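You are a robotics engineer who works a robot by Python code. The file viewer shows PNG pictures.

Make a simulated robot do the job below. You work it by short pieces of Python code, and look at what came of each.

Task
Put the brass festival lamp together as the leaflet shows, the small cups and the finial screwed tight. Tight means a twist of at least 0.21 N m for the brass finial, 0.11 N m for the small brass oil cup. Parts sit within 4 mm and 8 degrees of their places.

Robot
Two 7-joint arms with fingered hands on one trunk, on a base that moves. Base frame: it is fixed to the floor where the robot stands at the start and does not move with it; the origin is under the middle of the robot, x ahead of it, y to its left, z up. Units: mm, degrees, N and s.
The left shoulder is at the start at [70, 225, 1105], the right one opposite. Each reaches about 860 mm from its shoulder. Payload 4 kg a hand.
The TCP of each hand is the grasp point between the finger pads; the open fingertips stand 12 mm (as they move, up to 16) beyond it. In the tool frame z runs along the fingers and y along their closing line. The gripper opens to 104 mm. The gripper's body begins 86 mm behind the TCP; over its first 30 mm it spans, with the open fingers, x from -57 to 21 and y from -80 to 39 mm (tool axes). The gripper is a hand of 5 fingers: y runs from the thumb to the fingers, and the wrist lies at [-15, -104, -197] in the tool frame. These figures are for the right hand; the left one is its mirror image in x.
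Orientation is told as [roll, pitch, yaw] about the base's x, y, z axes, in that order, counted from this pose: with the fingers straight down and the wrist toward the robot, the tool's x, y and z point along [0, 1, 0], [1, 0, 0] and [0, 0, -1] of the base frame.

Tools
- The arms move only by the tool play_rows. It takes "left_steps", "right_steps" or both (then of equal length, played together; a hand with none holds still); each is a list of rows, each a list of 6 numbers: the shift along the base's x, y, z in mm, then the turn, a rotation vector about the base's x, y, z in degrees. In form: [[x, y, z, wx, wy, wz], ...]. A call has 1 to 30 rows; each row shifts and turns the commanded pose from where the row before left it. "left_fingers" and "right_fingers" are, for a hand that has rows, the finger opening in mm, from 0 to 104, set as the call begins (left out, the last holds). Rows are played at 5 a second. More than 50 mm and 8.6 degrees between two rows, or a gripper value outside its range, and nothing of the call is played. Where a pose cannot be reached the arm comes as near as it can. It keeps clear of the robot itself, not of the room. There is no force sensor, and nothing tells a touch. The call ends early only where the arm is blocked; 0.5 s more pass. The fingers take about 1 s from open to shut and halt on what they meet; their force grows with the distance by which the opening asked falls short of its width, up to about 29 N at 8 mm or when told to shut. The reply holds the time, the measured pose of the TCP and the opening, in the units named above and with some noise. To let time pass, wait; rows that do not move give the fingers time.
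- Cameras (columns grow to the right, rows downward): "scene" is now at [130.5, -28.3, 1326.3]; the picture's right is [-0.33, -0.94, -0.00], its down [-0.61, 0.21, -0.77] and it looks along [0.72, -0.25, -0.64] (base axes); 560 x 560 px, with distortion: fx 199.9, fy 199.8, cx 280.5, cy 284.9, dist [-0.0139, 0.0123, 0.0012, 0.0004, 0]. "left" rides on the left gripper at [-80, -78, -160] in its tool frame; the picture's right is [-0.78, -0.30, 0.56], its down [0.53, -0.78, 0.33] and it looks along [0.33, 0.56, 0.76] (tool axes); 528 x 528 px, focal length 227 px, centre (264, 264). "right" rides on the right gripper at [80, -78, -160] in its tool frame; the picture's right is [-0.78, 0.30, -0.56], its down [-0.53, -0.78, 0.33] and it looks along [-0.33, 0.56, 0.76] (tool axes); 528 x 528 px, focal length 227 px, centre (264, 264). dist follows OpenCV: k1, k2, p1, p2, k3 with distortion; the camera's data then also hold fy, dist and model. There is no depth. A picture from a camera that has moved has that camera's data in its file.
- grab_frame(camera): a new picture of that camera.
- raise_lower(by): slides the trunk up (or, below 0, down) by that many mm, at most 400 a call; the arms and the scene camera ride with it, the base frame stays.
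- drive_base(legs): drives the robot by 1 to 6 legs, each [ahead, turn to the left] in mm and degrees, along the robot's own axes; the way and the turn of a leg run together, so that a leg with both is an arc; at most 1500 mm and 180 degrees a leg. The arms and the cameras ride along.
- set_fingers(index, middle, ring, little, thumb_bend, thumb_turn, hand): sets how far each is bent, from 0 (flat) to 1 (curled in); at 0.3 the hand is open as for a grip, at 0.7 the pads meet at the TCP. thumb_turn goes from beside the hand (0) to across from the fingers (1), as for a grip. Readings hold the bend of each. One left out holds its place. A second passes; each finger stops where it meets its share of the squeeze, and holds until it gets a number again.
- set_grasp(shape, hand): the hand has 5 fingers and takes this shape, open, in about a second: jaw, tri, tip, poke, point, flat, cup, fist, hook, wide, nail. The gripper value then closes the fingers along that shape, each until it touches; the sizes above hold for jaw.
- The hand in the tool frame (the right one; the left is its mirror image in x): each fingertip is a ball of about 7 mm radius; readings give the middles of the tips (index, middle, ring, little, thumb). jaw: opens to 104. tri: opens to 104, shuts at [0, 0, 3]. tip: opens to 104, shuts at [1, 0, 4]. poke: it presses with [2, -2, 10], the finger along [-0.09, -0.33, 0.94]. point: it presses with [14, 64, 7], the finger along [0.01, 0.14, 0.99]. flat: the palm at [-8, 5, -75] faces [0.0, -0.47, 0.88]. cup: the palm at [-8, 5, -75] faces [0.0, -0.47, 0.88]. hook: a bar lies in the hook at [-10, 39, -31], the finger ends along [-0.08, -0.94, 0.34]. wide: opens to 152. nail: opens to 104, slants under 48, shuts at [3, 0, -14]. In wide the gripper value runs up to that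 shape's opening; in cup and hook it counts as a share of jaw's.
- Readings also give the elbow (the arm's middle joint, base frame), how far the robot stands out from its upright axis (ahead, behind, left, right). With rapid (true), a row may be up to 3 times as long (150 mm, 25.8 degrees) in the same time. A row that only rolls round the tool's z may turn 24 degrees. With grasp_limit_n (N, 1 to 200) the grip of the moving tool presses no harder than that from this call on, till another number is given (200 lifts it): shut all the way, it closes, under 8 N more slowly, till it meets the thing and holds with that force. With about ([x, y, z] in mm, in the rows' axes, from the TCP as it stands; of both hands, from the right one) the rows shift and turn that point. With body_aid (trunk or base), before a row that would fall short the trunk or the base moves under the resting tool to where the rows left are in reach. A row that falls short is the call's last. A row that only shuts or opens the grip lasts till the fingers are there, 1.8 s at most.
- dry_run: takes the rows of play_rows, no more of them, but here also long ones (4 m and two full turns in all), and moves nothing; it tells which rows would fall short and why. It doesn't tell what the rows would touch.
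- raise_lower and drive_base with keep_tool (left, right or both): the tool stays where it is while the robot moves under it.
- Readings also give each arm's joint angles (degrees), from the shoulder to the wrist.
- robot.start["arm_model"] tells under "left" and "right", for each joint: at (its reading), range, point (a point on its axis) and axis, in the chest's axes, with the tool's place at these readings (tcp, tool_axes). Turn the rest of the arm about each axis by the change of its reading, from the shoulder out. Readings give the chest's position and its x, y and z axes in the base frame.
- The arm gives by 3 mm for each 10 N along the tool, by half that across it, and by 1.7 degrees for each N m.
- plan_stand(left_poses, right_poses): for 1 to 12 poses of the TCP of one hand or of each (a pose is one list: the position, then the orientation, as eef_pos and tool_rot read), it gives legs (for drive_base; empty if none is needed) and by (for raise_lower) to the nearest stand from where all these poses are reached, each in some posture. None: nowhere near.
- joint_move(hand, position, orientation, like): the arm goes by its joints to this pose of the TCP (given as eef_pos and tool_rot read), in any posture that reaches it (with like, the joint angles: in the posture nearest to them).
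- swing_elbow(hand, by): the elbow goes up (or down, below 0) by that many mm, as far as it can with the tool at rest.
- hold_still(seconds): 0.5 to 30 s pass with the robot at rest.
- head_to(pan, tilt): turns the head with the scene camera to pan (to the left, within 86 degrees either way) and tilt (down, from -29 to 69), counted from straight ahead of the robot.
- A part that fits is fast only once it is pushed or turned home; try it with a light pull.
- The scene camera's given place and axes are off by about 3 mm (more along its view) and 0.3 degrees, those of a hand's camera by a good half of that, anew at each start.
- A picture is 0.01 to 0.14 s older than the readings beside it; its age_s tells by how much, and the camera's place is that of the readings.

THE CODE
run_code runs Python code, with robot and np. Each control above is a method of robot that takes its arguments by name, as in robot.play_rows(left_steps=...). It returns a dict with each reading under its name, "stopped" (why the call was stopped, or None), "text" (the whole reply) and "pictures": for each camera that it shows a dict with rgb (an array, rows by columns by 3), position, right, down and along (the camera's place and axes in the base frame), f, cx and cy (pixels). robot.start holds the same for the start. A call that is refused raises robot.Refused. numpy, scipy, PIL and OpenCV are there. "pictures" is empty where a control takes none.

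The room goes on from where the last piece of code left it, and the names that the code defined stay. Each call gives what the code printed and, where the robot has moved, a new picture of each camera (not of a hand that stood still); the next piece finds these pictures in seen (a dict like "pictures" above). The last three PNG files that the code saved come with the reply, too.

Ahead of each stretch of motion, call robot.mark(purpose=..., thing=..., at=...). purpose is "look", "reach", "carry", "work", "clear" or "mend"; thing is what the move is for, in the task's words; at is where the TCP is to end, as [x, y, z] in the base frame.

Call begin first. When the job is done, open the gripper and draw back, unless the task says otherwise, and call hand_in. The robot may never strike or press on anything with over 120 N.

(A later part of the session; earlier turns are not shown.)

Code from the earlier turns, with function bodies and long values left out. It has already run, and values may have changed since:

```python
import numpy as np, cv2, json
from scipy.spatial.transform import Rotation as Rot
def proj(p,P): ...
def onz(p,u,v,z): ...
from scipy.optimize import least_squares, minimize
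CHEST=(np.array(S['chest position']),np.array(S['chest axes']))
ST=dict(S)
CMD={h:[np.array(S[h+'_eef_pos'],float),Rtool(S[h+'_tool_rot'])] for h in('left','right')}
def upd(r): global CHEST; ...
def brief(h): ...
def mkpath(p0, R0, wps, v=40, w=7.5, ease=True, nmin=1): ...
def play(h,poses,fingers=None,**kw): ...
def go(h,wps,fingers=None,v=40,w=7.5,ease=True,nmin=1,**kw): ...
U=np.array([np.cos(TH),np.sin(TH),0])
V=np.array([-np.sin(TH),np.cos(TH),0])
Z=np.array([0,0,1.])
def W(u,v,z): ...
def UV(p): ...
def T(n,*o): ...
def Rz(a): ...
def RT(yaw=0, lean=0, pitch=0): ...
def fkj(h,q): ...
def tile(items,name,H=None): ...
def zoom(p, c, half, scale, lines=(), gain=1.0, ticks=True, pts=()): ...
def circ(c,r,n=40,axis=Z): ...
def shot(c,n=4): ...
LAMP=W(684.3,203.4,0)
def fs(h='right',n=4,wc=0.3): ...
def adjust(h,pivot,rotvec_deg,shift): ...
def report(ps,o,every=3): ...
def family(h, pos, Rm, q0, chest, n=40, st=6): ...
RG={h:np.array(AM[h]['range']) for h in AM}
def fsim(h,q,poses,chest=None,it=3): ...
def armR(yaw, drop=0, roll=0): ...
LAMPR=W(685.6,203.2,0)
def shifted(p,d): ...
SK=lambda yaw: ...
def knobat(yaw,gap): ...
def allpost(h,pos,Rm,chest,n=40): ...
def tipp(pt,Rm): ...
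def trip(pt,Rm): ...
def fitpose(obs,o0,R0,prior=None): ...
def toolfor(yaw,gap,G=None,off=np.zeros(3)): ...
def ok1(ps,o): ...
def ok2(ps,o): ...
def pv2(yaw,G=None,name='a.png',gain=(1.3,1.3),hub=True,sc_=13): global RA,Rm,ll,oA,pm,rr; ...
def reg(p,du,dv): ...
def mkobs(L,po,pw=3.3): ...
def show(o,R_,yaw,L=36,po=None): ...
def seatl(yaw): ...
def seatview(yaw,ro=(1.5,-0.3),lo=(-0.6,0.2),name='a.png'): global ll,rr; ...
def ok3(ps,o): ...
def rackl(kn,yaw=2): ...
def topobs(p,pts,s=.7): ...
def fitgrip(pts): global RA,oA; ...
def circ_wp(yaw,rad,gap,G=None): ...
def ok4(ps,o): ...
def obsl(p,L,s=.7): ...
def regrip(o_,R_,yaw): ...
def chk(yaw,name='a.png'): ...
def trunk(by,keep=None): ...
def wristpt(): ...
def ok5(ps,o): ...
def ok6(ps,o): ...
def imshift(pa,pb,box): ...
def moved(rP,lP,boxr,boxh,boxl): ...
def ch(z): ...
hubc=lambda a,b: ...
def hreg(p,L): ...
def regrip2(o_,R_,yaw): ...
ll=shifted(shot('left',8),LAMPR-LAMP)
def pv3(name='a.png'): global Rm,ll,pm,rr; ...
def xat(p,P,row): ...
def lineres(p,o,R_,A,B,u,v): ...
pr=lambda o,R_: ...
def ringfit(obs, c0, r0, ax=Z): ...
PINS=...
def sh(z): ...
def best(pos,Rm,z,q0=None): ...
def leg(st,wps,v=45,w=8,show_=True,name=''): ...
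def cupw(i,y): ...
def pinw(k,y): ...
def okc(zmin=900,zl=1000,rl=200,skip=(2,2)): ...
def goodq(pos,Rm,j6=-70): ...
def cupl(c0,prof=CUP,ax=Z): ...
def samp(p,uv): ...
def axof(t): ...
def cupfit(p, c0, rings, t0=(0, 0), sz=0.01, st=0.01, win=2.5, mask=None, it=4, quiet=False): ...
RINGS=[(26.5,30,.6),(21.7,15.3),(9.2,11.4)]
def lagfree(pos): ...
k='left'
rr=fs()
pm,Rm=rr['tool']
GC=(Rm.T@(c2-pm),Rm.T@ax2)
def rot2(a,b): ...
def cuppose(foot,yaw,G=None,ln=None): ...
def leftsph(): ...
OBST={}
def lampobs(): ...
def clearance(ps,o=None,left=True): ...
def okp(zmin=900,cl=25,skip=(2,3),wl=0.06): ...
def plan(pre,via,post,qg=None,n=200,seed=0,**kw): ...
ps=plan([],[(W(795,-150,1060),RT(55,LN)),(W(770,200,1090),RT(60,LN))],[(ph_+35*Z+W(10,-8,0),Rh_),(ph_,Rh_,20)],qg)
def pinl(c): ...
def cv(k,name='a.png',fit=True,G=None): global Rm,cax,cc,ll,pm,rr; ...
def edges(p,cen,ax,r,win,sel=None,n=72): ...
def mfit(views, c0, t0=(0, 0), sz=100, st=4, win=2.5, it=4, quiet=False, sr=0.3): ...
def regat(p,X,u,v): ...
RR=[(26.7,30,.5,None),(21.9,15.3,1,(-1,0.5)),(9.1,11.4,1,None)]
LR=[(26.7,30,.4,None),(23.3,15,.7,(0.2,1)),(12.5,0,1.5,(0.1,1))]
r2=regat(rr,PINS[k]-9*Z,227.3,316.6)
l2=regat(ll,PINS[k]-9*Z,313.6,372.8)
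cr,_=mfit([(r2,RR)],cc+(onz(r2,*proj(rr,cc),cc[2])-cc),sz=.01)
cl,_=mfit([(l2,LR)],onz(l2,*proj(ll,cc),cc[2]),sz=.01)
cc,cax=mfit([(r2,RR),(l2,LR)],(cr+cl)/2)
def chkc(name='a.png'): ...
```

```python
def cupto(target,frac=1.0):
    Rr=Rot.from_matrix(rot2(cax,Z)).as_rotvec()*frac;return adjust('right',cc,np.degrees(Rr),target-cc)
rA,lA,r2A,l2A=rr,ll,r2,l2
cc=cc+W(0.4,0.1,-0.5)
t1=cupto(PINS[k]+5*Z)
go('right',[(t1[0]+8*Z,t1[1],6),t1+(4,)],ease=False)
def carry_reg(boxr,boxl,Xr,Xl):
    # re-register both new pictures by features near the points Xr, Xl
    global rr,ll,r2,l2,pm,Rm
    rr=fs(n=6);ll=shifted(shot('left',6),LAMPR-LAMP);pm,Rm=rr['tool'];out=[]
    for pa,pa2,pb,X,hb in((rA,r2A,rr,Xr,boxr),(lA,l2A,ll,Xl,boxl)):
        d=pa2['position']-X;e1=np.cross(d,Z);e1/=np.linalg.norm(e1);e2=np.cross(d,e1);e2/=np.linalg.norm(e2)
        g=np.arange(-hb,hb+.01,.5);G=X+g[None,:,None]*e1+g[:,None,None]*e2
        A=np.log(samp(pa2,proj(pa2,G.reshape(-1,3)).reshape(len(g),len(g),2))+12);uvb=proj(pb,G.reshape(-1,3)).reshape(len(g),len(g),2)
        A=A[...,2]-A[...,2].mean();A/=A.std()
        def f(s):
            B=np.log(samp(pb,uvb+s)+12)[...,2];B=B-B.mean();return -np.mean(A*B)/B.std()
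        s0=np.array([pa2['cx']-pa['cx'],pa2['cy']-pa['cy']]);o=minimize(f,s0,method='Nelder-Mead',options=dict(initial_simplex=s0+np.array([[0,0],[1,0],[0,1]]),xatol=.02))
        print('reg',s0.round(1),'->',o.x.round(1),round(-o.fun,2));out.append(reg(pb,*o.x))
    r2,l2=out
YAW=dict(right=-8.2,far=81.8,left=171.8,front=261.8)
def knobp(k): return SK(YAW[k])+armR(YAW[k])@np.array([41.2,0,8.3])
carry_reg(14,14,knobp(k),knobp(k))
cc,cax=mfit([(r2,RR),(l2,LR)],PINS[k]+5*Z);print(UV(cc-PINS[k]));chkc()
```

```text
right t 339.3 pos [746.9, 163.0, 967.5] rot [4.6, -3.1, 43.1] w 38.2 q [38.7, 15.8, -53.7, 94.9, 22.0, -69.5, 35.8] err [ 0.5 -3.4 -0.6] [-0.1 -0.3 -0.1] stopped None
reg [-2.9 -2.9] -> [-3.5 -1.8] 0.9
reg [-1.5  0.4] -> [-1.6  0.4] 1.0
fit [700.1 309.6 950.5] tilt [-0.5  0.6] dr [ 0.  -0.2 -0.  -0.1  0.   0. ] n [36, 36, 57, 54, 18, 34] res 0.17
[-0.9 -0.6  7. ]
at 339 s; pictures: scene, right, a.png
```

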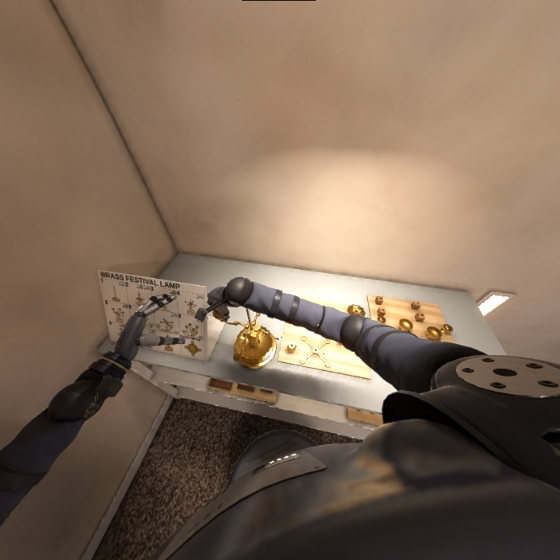

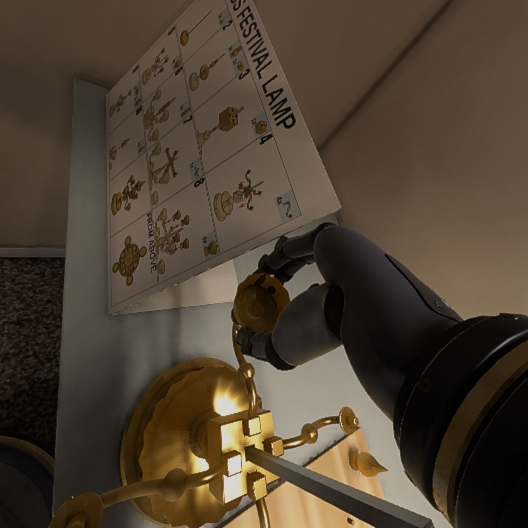

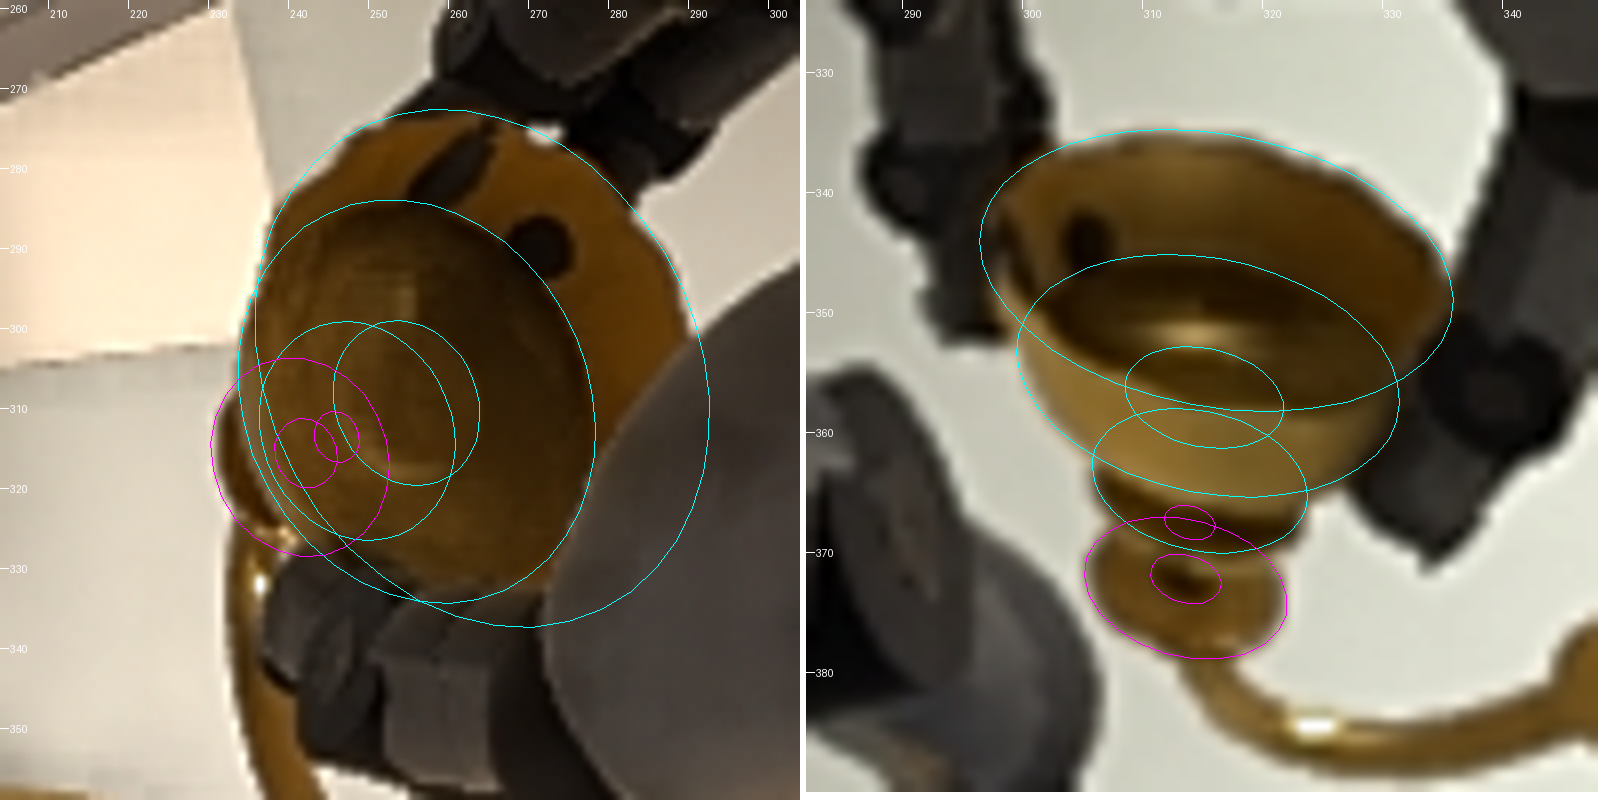

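```python
t1=cupto(PINS[k]+3.5*Z,0.5)
go('right',[t1+(2,),(t1[0]-6.5*Z,t1[1],1.6)],ease=False)
carry_reg(14,14,knobp(k),knobp(k))
cc,cax=mfit([(r2,RR),(l2,LR)],PINS[k]-3*Z);print(UV(cc-PINS[k]),Rm.T@(cc-pm));chkc()
```

```text
right t 341.0 pos [748.3, 164.7, 956.9] rot [5.2, -3.0, 43.0] w 38.2 q [37.9, 15.7, -53.7, 93.5, 22.0, -67.5, 35.5] err [ 0.8 -2.  -1.3] [-0.  -0.  -0.2] stopped None
reg [-2.9 -2.9] -> [-3.7 -2.8] 0.87
reg [-1.5  0.4] -> [-1.6  0.5] 0.99
fit [701.  310.8 940.1] tilt [-0.1 -0.1] dr [ 0.  -0.3  0.  -0.1  0.   0.1] n [40, 29, 53, 56, 16, 33] res 0.15
[-0.1  0.6 -3.4] [-5.5 -3.2 16.7]
at 341 s; pictures: scene, right, a.png
```

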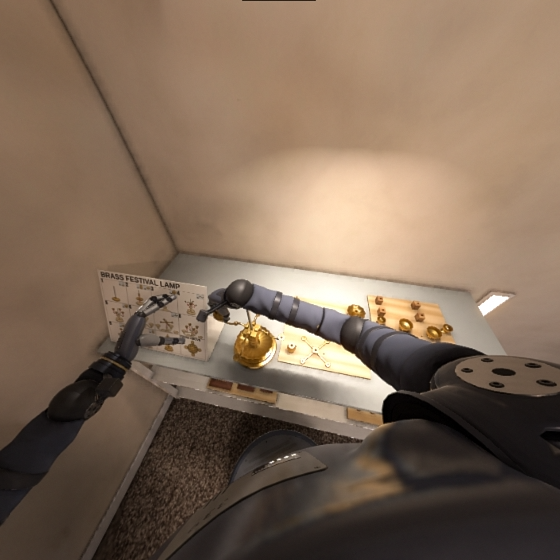

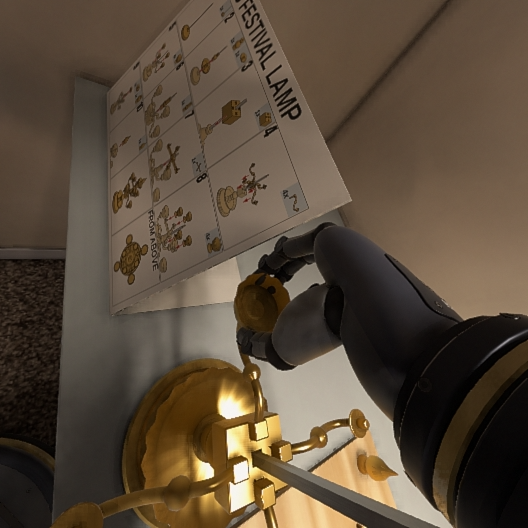

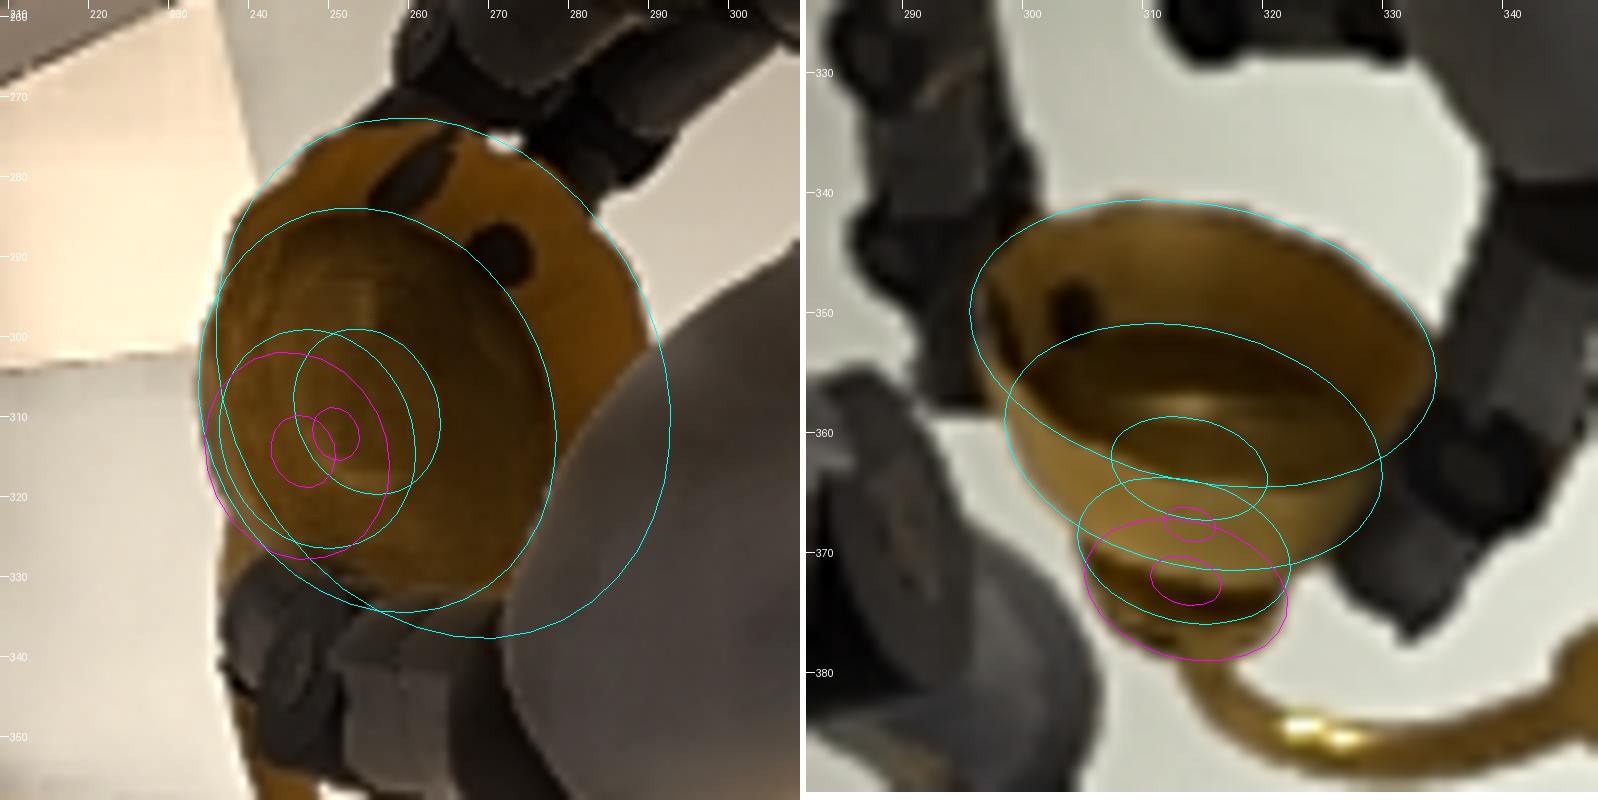

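```python
robot.mark(purpose='work',thing='first large cup onto the left pin',at=(CMD['right'][0]-6.5*Z).round().tolist())
go('right',[(CMD['right'][0]-6.5*Z,CMD['right'][1],1.6)],ease=False)
carry_reg(14,14,knobp(k),knobp(k))
cc,cax=mfit([(r2,RR),(l2,LR)],PINS[k]-7*Z);print(UV(cc-PINS[k]),Rm.T@(cc-pm));chkc()
tile([zoom(ll,PINS[k],(25,25),16,gain=1.8)],'b.png')
```

```text
right t 342.5 pos [749.1, 165.2, 948.6] rot [5.2, -3.0, 43.0] w 15.0 q [37.5, 15.5, -53.9, 92.6, 21.6, -66.5, 35.4] err [ 1.6 -1.5 -3.1] [-0.  -0.  -0.2] stopped None
reg [-2.9 -2.9] -> [-3.5 -2.4] 0.93
reg [-1.5  0.4] -> [-1.6  0.5] 1.0
fit [702.3 309.2 933.4] tilt [0.3 1.6] dr [-0.  -0.   0.  -0.   0.  -0.4] n [18, 14, 31, 35, 7, 17] res 0.17
[  1.3  -1.  -10.1] [-7.4 -3.6 15.6]
at 343 s; pictures: scene, right, a.png, b.png
```

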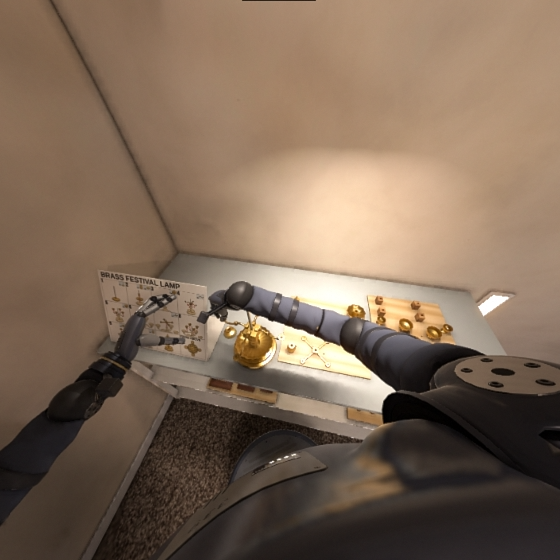

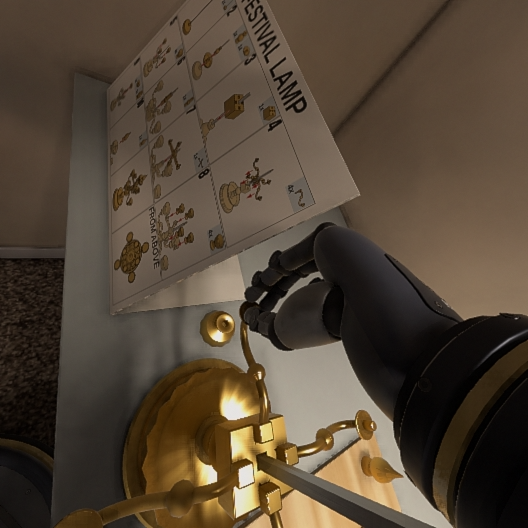

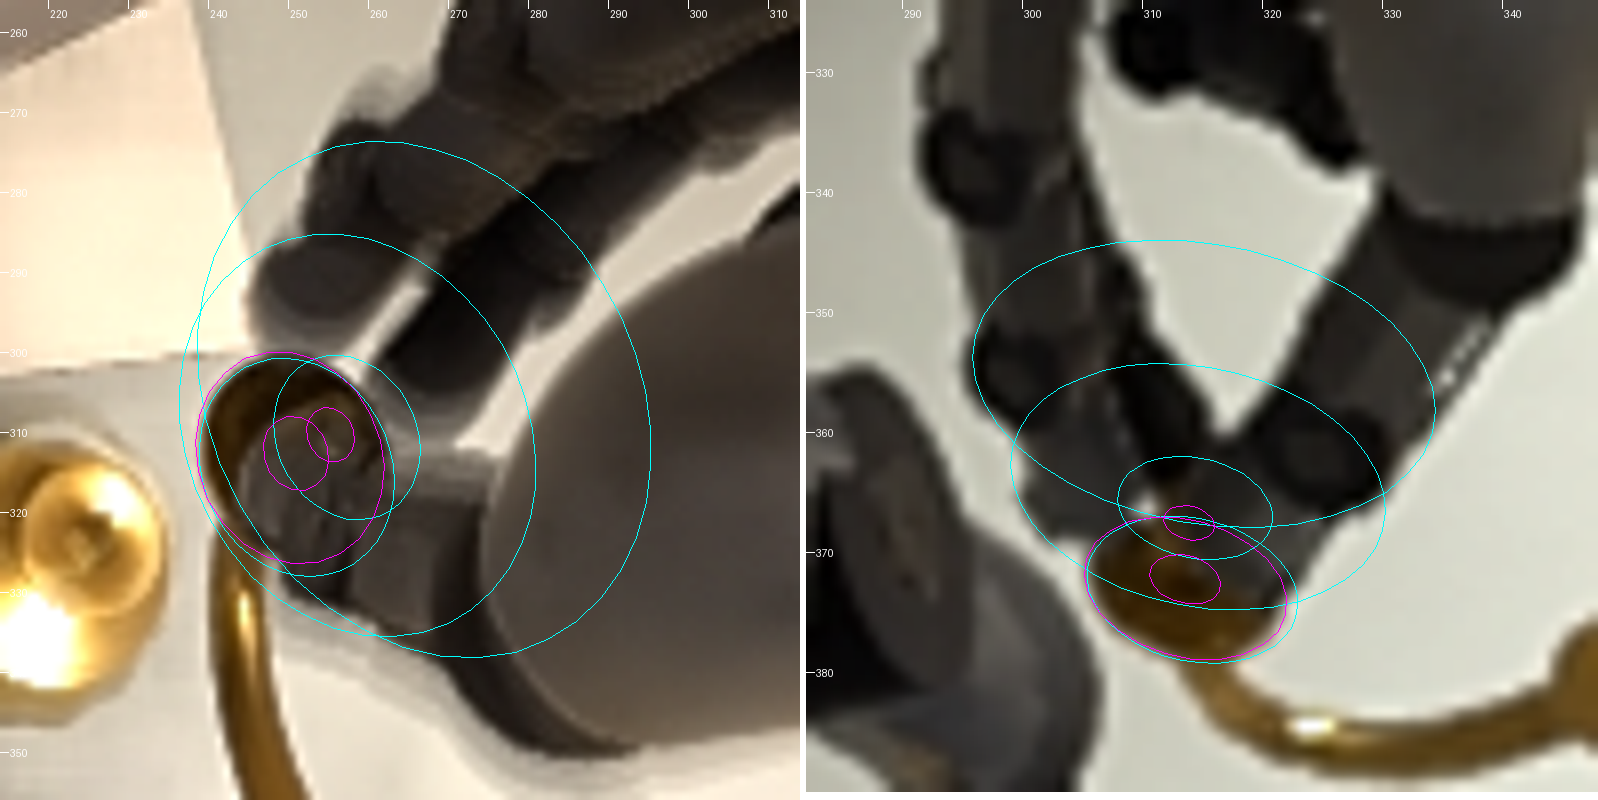

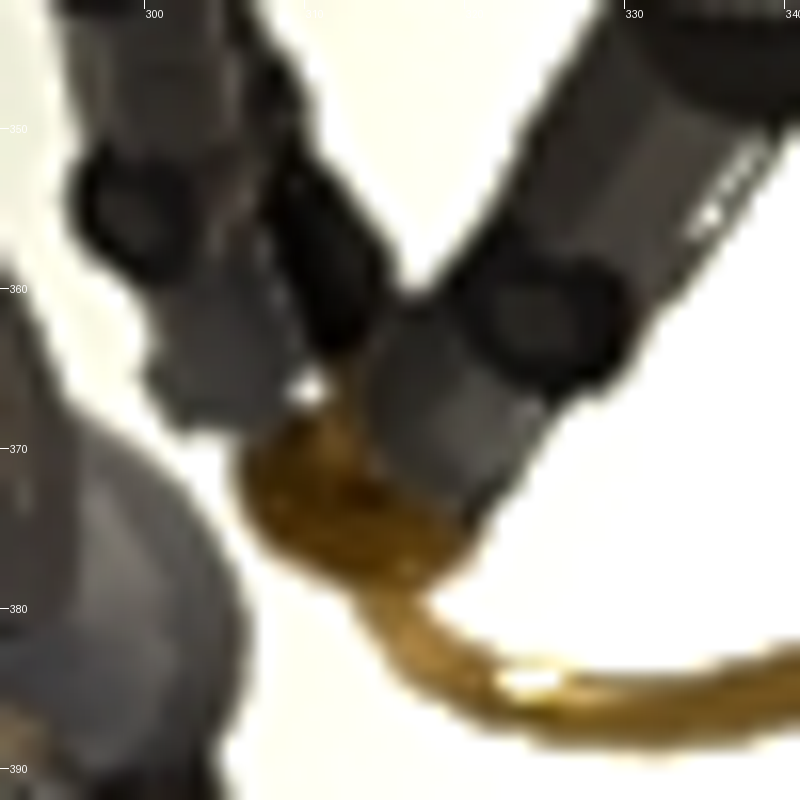

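```python
rr=fs(n=6);ll=shifted(shot('left',6),LAMPR-LAMP);sc=shot('scene')
tile([rr['rgb'],ll['rgb'],sc['rgb']],'a.png')
tile([zoom(rr,(225,325),(45,45),9,gain=1.3),zoom(ll,(300,450),(70,70),6,gain=1.4)],'b.png')
```

```text
at 343 s; pictures: a.png, b.png
```

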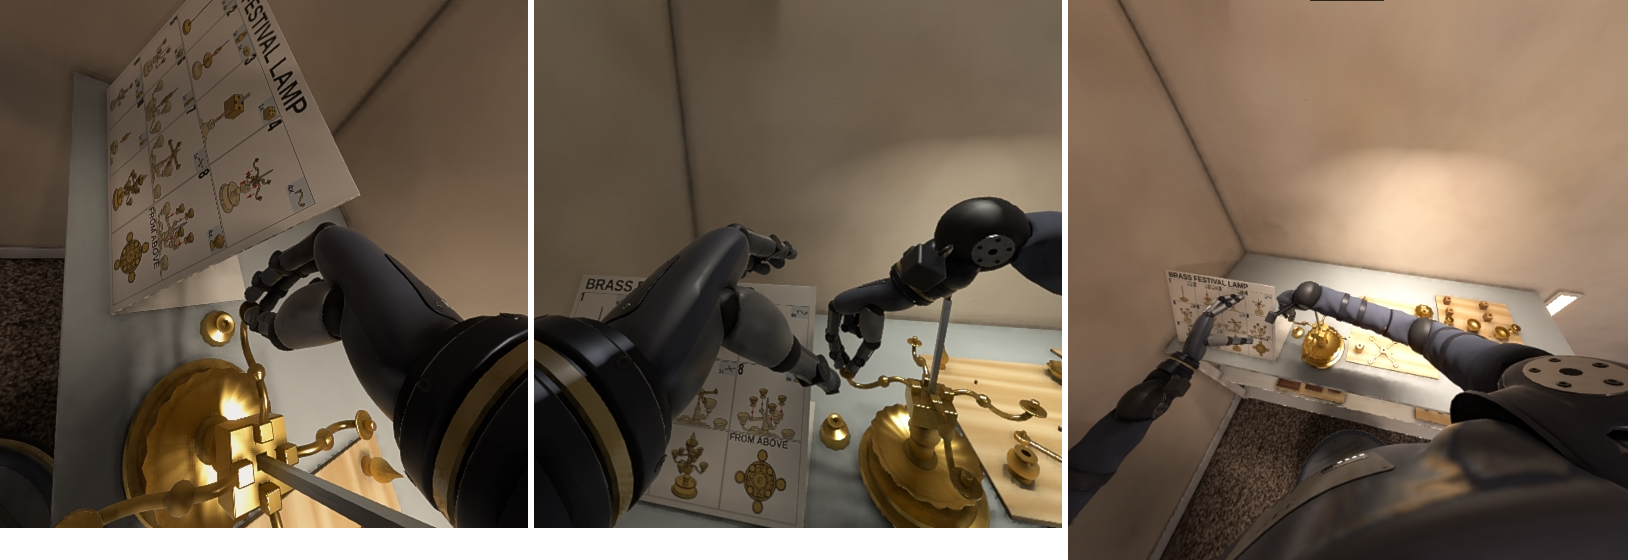

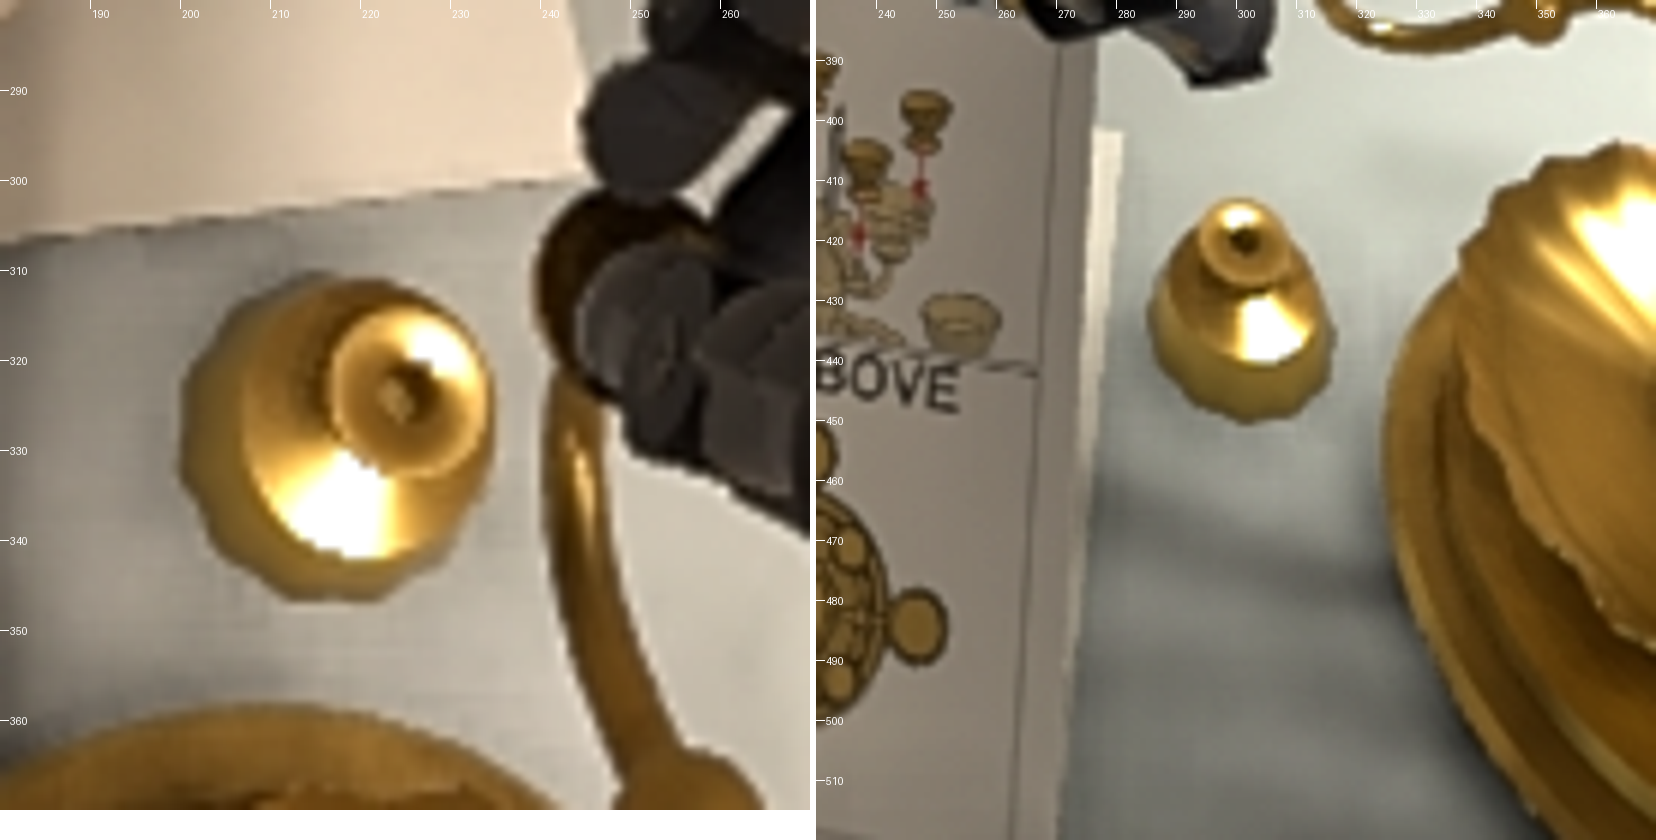

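```python
Xf=T('foot',(rr,225.5,323.3),(ll,301.3,420.3))
print(UV(onz(rr,225.5,323.3,810.5)),UV(onz(ll,301.3,420.3,810.5)),UV(onz(rr,216.5,329,780.5)),UV(onz(ll,301,435,780.5)))
for u,v in((112,313),(245,300),(180,306)):print('leaflet base',UV(onz(rr,u,v,781)))
print('top corner',T('top',(rr,359.5,195),(ll,281.5,286)) is None)
tile([zoom(rr,(230,280),(140,110),5,gain=1.5)],'a.png')
print(ST['right_width'],ST['right_fingertips'])
```

```text
foot [722.5 324.8 819.2] [[-0.0, 0.1], [-0.1, -0.1]]
[726.3 326.3 810.5] [729.9 324.2 810.5] [723.6 324.9 780.5] [727.8 323.4 780.5]
leaflet base [594.8 367.6 781. ]
leaflet base [781.5 363.2 781. ]
leaflet base [675.8 366.2 781. ]
top [ 745.   364.1 1046.5] [[2.4, -1.8], [0.2, 1.2]]
top corner False
15.0 [[7.9, 15.7, 4.6], [-10.0, 14.6, 4.3], [-24.4, -7.2, -56.2], [-36.1, -8.7, -61.2], [0.5, -15.2, 3.8]]
at 343 s; pictures: a.png
```

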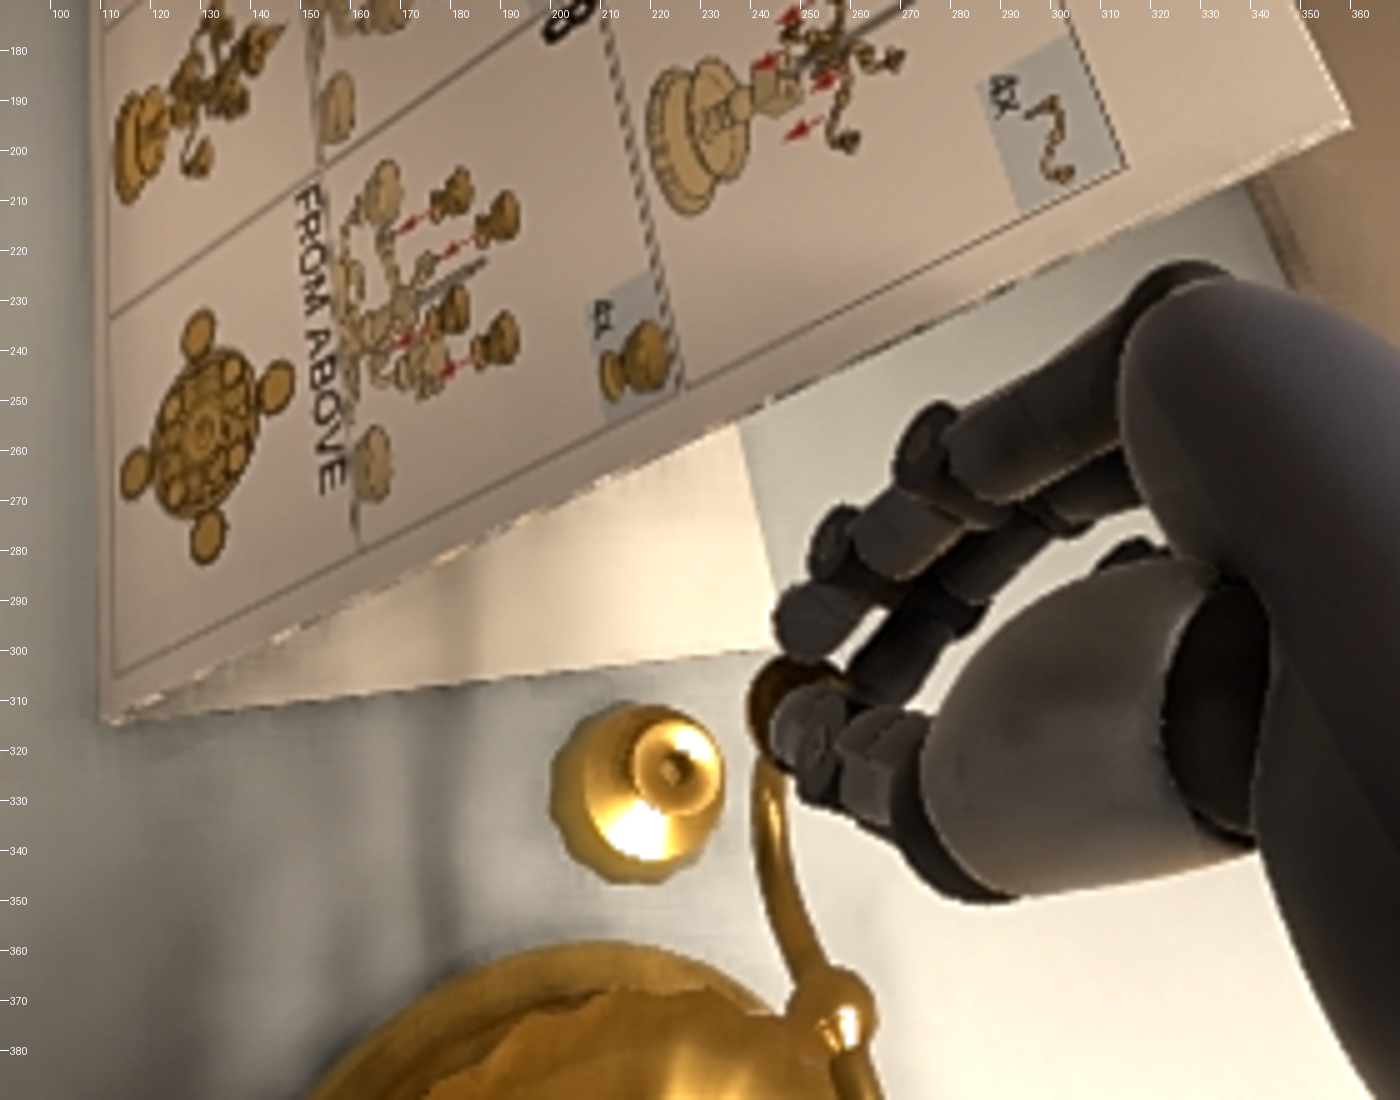

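```python
def handsph(w=35,h='right'):
    t=w/2+7;S=[]
    def chain(P):
        for a,b in zip(P[:-1],P[1:]):
            for s in np.linspace(0,1,4)[:-1]:S.append(np.array(a,float)*(1-s)+np.array(b,float)*s)
        S.append(np.array(P[-1],float))
    chain([(4,t,3,7),(8,t+12,-14,9),(11,t*.6+32,-42,10),(10,38,-90,15)])
    chain([(-10,t,3,7),(-10,t+12,-14,9),(-10,t*.6+32,-42,10),(-10,38,-90,15)])
    for x in(-28,-44):chain([(x,-5,-60,8),(x,8,-38,9),(x,35,-50,10),(x,32,-90,14)])
    chain([(0,-t,3,8),(0,-t-10,-20,10),(0,-t*.5-26,-52,19),(-3,-30,-100,24)])
    for x in(0,-34):chain([(x,25,-100,23),(x,-20,-125,24),(x*.5-8,-60,-160,34)])
    S+=[np.array([-15,-104,-197,42.]),np.array([84,-84,-168,27.])]
    chain([(70,-92,-175,12),(10,-90,-175,14)])
    S=np.array(S)
    if h=='left':S[:,0]*=-1
    return S
def lampobs2():
    O=[np.r_[LAMPR+z*Z,5] for z in np.arange(930,1074,7)]+[np.r_[LAMPR+z*Z,22] for z in(850,870)]
    for a in(-13,13):
        for b in(-13,13):
            for z in(892,920):O.append(np.r_[LAMPR+armR(-8.2)@np.array([a,b,z]),17])
    for y in YAW.values():
        Ra_=armR(y)
        for r,z,q in((17,930,8),(35,934,4),(45,932,4),(58,928,8),(70,920,4),(82,914,4),(95,914,4),(104,922,4),(108.5,935,12),(108.5,941,5)):O.append(np.r_[LAMPR+Ra_@np.array([r,0,z]),q])
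    for a in np.arange(0,360,10):
        d=Rz(a)@np.array([1,0,0.]);O+=[np.r_[LAMPR+d*64+843*Z,8],np.r_[LAMPR+d*77+790*Z,9],np.r_[LAMPR+d*55+805*Z,12]]
    for v in OBST.values():O+=list(v)
    return np.array(O)
def envd(S,O=None):
    O=lampobs2() if O is None else O
    d1=(np.linalg.norm(S[:,None,:3]-O[None,:,:3],axis=2)-O[None,:,3]).min(1)-S[:,3]
    Tb=UV(S[:,:3]);a=np.array([595,781.]);b=np.array([747,1047.]);P=Tb[:,[0,2]];t=np.clip((P-a)@(b-a)/((b-a)@(b-a)),0,1);dp=np.linalg.norm(P-a-t[:,None]*(b-a),axis=1)
    d2=np.hypot(dp,np.clip(364-Tb[:,1],0,None))-S[:,3]
    d3=np.where(Tb[:,0]>540,Tb[:,2]-781,np.hypot(540-Tb[:,0],np.clip(Tb[:,2]-781,0,None)))-S[:,3]
    return d1,d2,d3
def bodysph(p,R_,pts=None,w=35,h='right',HSx=None):
    H=handsph(w,h) if HSx is None else HSx;S=np.c_[p+H[:,:3]@R_.T,H[:,3]]
    if pts is not None:
        e,w_=W(*pts[3]),W(*pts[5]);S=np.r_[S,[np.r_[e+a*(w_-e),46-12*a] for a in np.linspace(0,.9,10)]]
    return S
FC=W(726,324,806.5);O2=lampobs2();H35=handsph(40)
print('shoulder',UV(fkj('right',np.array(ST['right_joint angles']))[2]@CHEST[1]+CHEST[0])[:2])
res=[]
for y in range(60,131,10):
    for ln in(10,18,25,32,40):
        for pt in(-8,0):
            R_=RT(y,ln,pt);p_=tipp(FC,R_)[0];d=envd(bodysph(p_,R_,HSx=H35),O2)
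            wr=UV(p_+R_@np.array([-15,-104,-197.]));res.append((round(min(d[0].min(),d[1].min())),y,ln,pt,round(d[0].min()),round(d[1].min()),wr.round(),round(np.hypot(wr[0]-419,wr[1]+154))))
res.sort(key=lambda x:-x[0]);[print(r) for r in res if r[0]>5 and r[-1]<625];
```

```text
shoulder [[ 381.   -93.9 1332.7]
 [ 418.9 -152.8 1332.7]]
(26, 130, 18, 0, 26, 33, array([852., 294., 992.]), 623)
(24, 120, 18, -8, 24, 37, array([ 831.,  296., 1005.]), 610)
(22, 120, 18, 0, 22, 39, array([845., 272., 992.]), 603)
(22, 120, 25, 0, 22, 49, array([864., 283., 981.]), 624)
(20, 110, 18, -8, 20, 45, array([ 825.,  278., 1005.]), 593)
(20, 110, 25, -8, 20, 56, array([846., 284., 994.]), 612)
(18, 100, 18, -8, 18, 54, array([ 815.,  261., 1005.]), 574)
(18, 100, 25, -8, 18, 65, array([837., 264., 994.]), 591)
(18, 100, 32, -8, 18, 70, array([858., 265., 981.]), 607)
(18, 110, 18, 0, 18, 46, array([834., 253., 992.]), 581)
(18, 110, 25, 0, 18, 57, array([855., 260., 981.]), 601)
(18, 110, 32, 0, 18, 67, array([874., 267., 968.]), 620)
(17, 100, 40, -8, 17, 76, array([879., 267., 963.]), 623)
(16, 90, 18, -8, 16, 59, array([ 803.,  247., 1005.]), 555)
(16, 90, 25, -8, 16, 70, array([825., 245., 994.]), 570)
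(16, 90, 32, -8, 16, 72, array([846., 243., 981.]), 583)
(16, 90, 40, -8, 16, 80, array([867., 241., 963.]), 597)
(16, 100, 25, 0, 16, 63, array([842., 239., 981.]), 577)
(16, 120, 10, -8, 16, 26, array([ 808.,  283., 1013.]), 585)
(16, 130, 10, 0, 16, 24, array([ 832.,  277., 1001.]), 596)
(15, 80, 32, -8, 15, 73, array([830., 224., 981.]), 558)
(15, 100, 10, -8, 15, 39, array([ 789.,  258., 1013.]), 554)
(15, 100, 32, 0, 15, 74, array([862., 242., 968.]), 594)
(15, 100, 40, 0, 15, 82, array([883., 246., 950.]), 612)
(15, 110, 10, -8, 15, 34, array([ 799.,  270., 1013.]), 570)
(15, 130, 10, -8, 15, 20, array([ 814.,  298., 1013.]), 600)
(14, 80, 25, -8, 14, 69, array([810., 229., 994.]), 547)
(14, 80, 40, -8, 14, 84, array([850., 218., 963.]), 569)
(14, 90, 32, 0, 14, 81, array([846., 220., 968.]), 567)
(14, 90, 40, 0, 14, 88, array([867., 220., 950.]), 583)
(13, 80, 18, -8, 13, 63, array([ 788.,  235., 1005.]), 536)
(13, 90, 10, -8, 13, 44, array([ 777.,  248., 1013.]), 538)
(13, 100, 18, 0, 13, 52, array([820., 235., 992.]), 559)
(12, 80, 10, -8, 12, 47, array([ 763.,  240., 1013.]), 523)
(11, 90, 25, 0, 11, 69, array([825., 220., 981.]), 552)
(11, 120, 10, 0, 11, 29, array([ 822.,  259., 1001.]), 577)
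(9, 70, 10, -8, 9, 50, array([ 747.,  235., 1013.]), 509)
(9, 70, 18, -8, 9, 65, array([ 772.,  225., 1005.]), 518)
(9, 70, 25, -8, 9, 67, array([792., 216., 994.]), 526)
(8, 90, 18, 0, 8, 58, array([803., 220., 992.]), 536)
(7, 60, 18, -8, 7, 60, array([ 754.,  219., 1005.]), 501)
(7, 90, 10, 0, 7, 46, array([ 777.,  220., 1001.]), 517)
(6, 60, 10, -8, 6, 52, array([ 732.,  233., 1013.]), 498)
(6, 60, 25, -8, 6, 64, array([772., 206., 994.]), 505)
(6, 80, 18, 0, 6, 64, array([784., 208., 992.]), 514)
at 343 s; pictures: none, as the robot has not moved
```

```python
for y,ln,pt in((100,22,-4),(105,22,-4),(110,20,-3),(95,28,-4)):
  R_=RT(y,ln,pt);p_=tipp(FC,R_)[0]
  for z in(1130,1180,1220):
    fam=family('right',p_,R_,[45,25,-40,50,80,-50,-30],ch(z));fam.sort(key=lambda x:x[0][2]);rg=RG['right']
    for q,pts in fam[::max(1,len(fam)//5)]:
        d=envd(bodysph(p_,R_,pts,HSx=H35),O2);n=len(H35)
        if q[5]<-15 and q[1]>5:print(y,ln,z,q.round(),pts[3].round(),'hand',round(d[0][:n].min()),'fore',round(d[0][n:].min()))
```

```text
100 22 1130 [  92.    9. -127.   53.  160.  -50.  -48.] [ 715.   -6. 1127.] hand 17 fore 37
100 22 1130 [  82.   14. -102.   53.  131.  -57.  -37.] [ 721.  -28. 1079.] hand 17 fore 29
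100 22 1130 [ 70.  13. -75.  53. 104. -67. -30.] [ 709.  -35. 1024.] hand 17 fore 17
100 22 1130 [ 59.   8. -48.  53.  78. -80. -30.] [678. -20. 973.] hand 17 fore 7
100 22 1180 [  84.    7. -125.   46.  158.  -50.  -51.] [ 707.    3. 1136.] hand 17 fore 38
100 22 1180 [ 75.  11. -99.  46. 128. -56. -41.] [ 708.  -18. 1094.] hand 17 fore 31
100 22 1180 [ 65.  10. -72.  46. 100. -66. -36.] [ 692.  -24. 1046.] hand 17 fore 21
100 22 1220 [ 70.   7. -96.  38. 126. -57. -46.] [ 691.   -5. 1105.] hand 17 fore 33
100 22 1220 [ 60.   6. -64.  38.  93. -67. -42.] [ 671.   -8. 1063.] hand 17 fore 25
105 22 1130 [  90.    7. -125.   47.  159.  -56.  -52.] [ 710.    4. 1117.] hand 18 fore 39
105 22 1130 [ 80.  11. -99.  47. 130. -62. -42.] [ 714.  -16. 1072.] hand 18 fore 30
105 22 1130 [ 69.  10. -72.  47. 102. -73. -37.] [ 701.  -19. 1021.] hand 18 fore 18
105 22 1180 [  75.    8. -100.   40.  131.  -61.  -48.] [ 700.   -2. 1093.] hand 18 fore 34
105 22 1180 [ 66.   7. -72.  40. 102. -70. -43.] [ 686.   -7. 1052.] hand 18 fore 25
110 20 1130 [  90.    6. -126.   46.  160.  -58.  -58.] [ 707.   10. 1117.] hand 19 fore 41
110 20 1130 [  81.   10. -100.   46.  131.  -64.  -48.] [ 711.  -10. 1073.] hand 19 fore 32
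110 20 1130 [ 70.   9. -72.  46. 103. -74. -43.] [ 699.  -13. 1023.] hand 19 fore 19
110 20 1180 [ 74.   7. -97.  38. 128. -64. -53.] [ 695.    4. 1089.] hand 19 fore 35
95 28 1130 [  88.   11. -122.   50.  159.  -52.  -43.] [ 718.  -13. 1110.] hand 16 fore 29
95 28 1130 [ 78.  14. -97.  50. 130. -59. -32.] [ 719.  -33. 1062.] hand 16 fore 20
95 28 1130 [ 67.  13. -70.  50. 103. -69. -26.] [ 704.  -35. 1010.] hand 16 fore 9
95 28 1130 [ 57.   6. -42.  50.  77. -82. -26.] [671. -17. 965.] hand 16 fore -2
95 28 1180 [  82.    8. -123.   43.  161.  -53.  -48.] [ 706.    0. 1125.] hand 16 fore 30
95 28 1180 [ 72.  11. -94.  43. 127. -59. -37.] [ 704.  -20. 1079.] hand 16 fore 22
95 28 1180 [ 61.   8. -62.  43.  95. -70. -33.] [ 682.  -21. 1030.] hand 16 fore 11
95 28 1220 [ 67.   6. -90.  33. 125. -61. -43.] [ 685.   -3. 1093.] hand 16 fore 24
at 343 s; pictures: none, as the robot has not moved
```

```python
Rp=RT(100,22,-4);pg=tipp(FC,Rp)[0];DZ=162
phov=pg+W(38,-18,38)
p0,R0=CMD['right'];q0=np.array(ST['right_joint angles'])
wps=[(p0+40*Z,R0,15),(phov+DZ*Z,Rp)]
ps=mkpath(p0,R0,wps,30,7);o=fsim('right',q0,ps)
def cl2(ps,o,w=40,h='right'):
    H=handsph(w,h);O=lampobs2();n=len(H);out=[]
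    for (p,R_),x in zip(ps,o):
        d=envd(bodysph(p,R_,x[1],HSx=H),O);out.append((d[0][:n].min(),d[0][n:].min(),d[1].min(),d[2].min()))
    return np.array(out).round().T
report(ps,o,2);print(cl2(ps,o))
fam=family('right',phov+DZ*Z,Rp,o[-1][0],CHEST);fam.sort(key=lambda x:x[0][2])
for q,pts in fam[::3]:
    zs=np.linspace(0,DZ,9);pp=[(phov+(DZ-z)*Z,Rp) for z in zs];oo=[(q,pts-[0,0,z],0) for z in zs]
    p2=mkpath(phov,Rp,[(pg+W(8,-3,12),Rp),(pg,Rp)],12);o2=fsim('right',q,p2,ch(CHEST[0][2]-DZ))
    print(q.round(),pts[3].round(),'trunk',cl2(pp,oo).min(1),'appr',cl2(p2,o2).min(1),o2[-1][0].round())
```

```text
[698. 316. 959.] yaw 55 [ 38.  15. -54.  94.  22. -68.  36.] elb [ 633. -100. 1087.] fore-rod 76 cam-rod 128 e 0.2
[698. 316. 988.] yaw 55 [ 40.  15. -53.  96.  24. -72.  36.] elb [ 641.  -96. 1095.] fore-rod 101 cam-rod 140 e 0.0
[714. 314. 996.] yaw 65 [ 45.  18. -51.  90.  41. -69.  21.] elb [ 661.  -98. 1115.] fore-rod 112 cam-rod 121 e 0.0
[ 733.  311. 1001.] yaw 78 [ 50.  17. -49.  79.  60. -69.   1.] elb [ 677.  -87. 1137.] fore-rod 138 cam-rod 112 e 0.0
[ 752.  309. 1005.] yaw 90 [ 56.  14. -48.  62.  74. -74. -21.] elb [ 685.  -57. 1162.] fore-rod 164 cam-rod 125 e 0.1
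[ 766.  307. 1009.] yaw 100 [ 62.   8. -47.  44.  81. -81. -37.] elb [ 686.  -20. 1191.] fore-rod 177 cam-rod 145 e 0.0
[ 766.  307. 1009.] yaw 100 [ 62.   8. -47.  44.  81. -81. -37.] elb [ 686.  -20. 1191.] fore-rod 177 cam-rod 145 e 0.0
[[ 12.  22.  34.  39.  42.  47.  53.  61.  66.  71.  74.]
 [ 43.  55.  67.  71.  77.  88. 101. 114. 124. 133. 136.]
 [ -3.   2.   6.   5.   1.  -2.  -6.  -5.  -2.   4.   7.]
 [165. 180. 194. 201. 203. 205. 206. 208. 210. 212. 213.]]
[  89.   10. -126.   44.  160.  -57.  -53.] [ 717.  -10. 1316.] trunk [34. 78.  7. 51.] appr [17. 38. 59. 13.] [  86.    7. -127.   47.  160.  -50.  -51.]
[  86.   12. -115.   44.  148.  -59.  -48.] [ 720.  -20. 1299.] trunk [34. 77.  7. 51.] appr [17. 36. 59. 13.] [  83.   10. -116.   47.  147.  -52.  -46.]
[  82.   13. -104.   44.  135.  -61.  -44.] [ 720.  -27. 1280.] trunk [34. 74.  7. 51.] appr [17. 33. 59. 13.] [  78.   11. -105.   47.  134.  -55.  -42.]
[ 77.  14. -92.  44. 123. -65. -41.] [ 718.  -32. 1260.] trunk [34. 71.  7. 51.] appr [17. 28. 59. 13.] [ 74.  12. -93.  47. 122. -59. -38.]
[ 73.  14. -80.  44. 112. -69. -39.] [ 713.  -33. 1240.] trunk [34. 67.  7. 51.] appr [17. 24. 59. 13.] [ 69.  12. -82.  47. 110. -63. -36.]
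[ 68.  12. -68.  44. 100. -73. -37.] [ 705.  -31. 1220.] trunk [34. 62.  7. 51.] appr [17. 19. 59. 13.] [ 64.  10. -69.  47.  98. -68. -35.]
[ 64.  10. -55.  44.  89. -78. -37.] [ 695.  -26. 1202.] trunk [34. 57.  7. 51.] appr [17. 15. 59. 13.] [ 60.   8. -57.  47.  86. -73. -34.]
[ 61.   7. -43.  44.  77. -83. -37.] [ 682.  -17. 1186.] trunk [34. 51.  7. 51.] appr [17. 12. 59. 13.] [ 56.   5. -45.  47.  75. -78. -35.]
[ 58.   4. -31.  44.  66. -88. -39.] [ 668.   -5. 1173.] trunk [34. 46.  7. 51.] appr [17.  9. 59. 13.] [ 53.   1. -33.  47.  64. -83. -37.]
[ 56.  -1. -19.  44.  54. -92. -41.] [ 653.   10. 1165.] trunk [34. 33.  7. 51.] appr [17. -2. 59. 13.] [ 51.  -3. -21.  47.  52. -88. -40.]
[ 55.  -5.  -8.  44.  42. -95. -45.] [ 638.   26. 1161.] trunk [34. 22.  7. 51.] appr [17. -9. 59. 13.] [ 49.  -8.  -9.  47.  40. -92. -44.]
[ 55. -10.   4.  44.  30. -98. -49.] [ 623.   43. 1162.] trunk [34. 17.  7. 51.] appr [17. -7. 59. 13.] [ 49. -13.   2.  47.  29. -95. -48.]
[  56.  -14.   16.   44.   18. -100.  -53.] [ 611.   60. 1168.] trunk [34. 21.  7. 51.] appr [17.  4. 59. 13.] [ 50. -18.  14.  47.  17. -97. -53.]
[  57.  -18.   27.   44.    6. -101.  -58.] [ 600.   76. 1178.] trunk [34. 22.  7. 51.] appr [17. -3. 59. 13.] [ 52. -22.  26.  47.   5. -97. -58.]
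at 343 s; pictures: none, as the robot has not moved
```

```python
phov=pg+W(42,-48,45)
wps=[(p0+22*Z+W(0,-3,0),R0,12),(p0+45*Z+W(8,-22,0),R0,20),(phov+DZ*Z,Rp)]
ps=mkpath(p0,R0,wps,30,7);o=fsim('right',q0,ps);print(cl2(ps,o,34))
robot.mark(purpose='mend',thing='fallen large cup',at=pg.round().tolist())
go('right',[(p0+1*Z,R0)],fingers=34,nmin=2)
play('right',mkpath(*CMD['right'],wps,30,7));brief('right')
upd(robot.set_grasp(shape='tip',hand='right'));upd(robot.swing_elbow(hand='right',by=60));brief('right');print(UV(np.array(ST['right_elbow'])))
rr=fs();ll=shifted(shot('left'),LAMPR-LAMP)
UD=[(26.7,0),(23.3,15),(12.5,30)]
tile([zoom(rr,FC,(70,70),6,gain=1.3,lines=cupl(W(726,324,780.5),UD)),zoom(ll,PINS['left'],(70,70),6,gain=1.3,lines=seatl(171.8))],'a.png')
```

```text
[[  9.  18.  30.  30.  29.  32.  39.  49.  61.  71.  77.  80.]
 [ 42.  52.  64.  79.  85.  93. 105. 118. 132. 143. 152. 154.]
 [ -1.   4.  12.  23.  22.  21.  21.  22.  24.  27.  31.  34.]
 [164. 175. 188. 202. 206. 209. 211. 213. 215. 217. 219. 220.]]
right t 344.2 pos [748.4, 165.4, 950.3] rot [5.3, -2.9, 43.0] w 34.6 q [37.5, 15.5, -53.9, 92.7, 21.6, -66.6, 35.4] err [ 0.9 -1.3 -2.4] [-0.   0.1 -0.2] stopped None
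right t 347.1 pos [812.7, 110.5, 1013.0] rot [21.9, 3.9, 88.1] w 34.6 q [59.1, 13.6, -45.2, 52.5, 81.0, -83.6, -35.2] err [ 2.4 -2.7 -3. ] [ 0.1 -0.1 -0.1] stopped None
right t 349.2 pos [813.1, 110.4, 1013.1] rot [22.0, 4.0, 88.0] w 94.8 q [71.3, 19.9, -77.1, 52.4, 109.0, -69.6, -36.4] err [ 2.8 -2.8 -2.9] [ 0.  -0.  -0.2] stopped None
[ 723.6  -68.  1236.7]
at 351 s; pictures: scene, right, a.png
```

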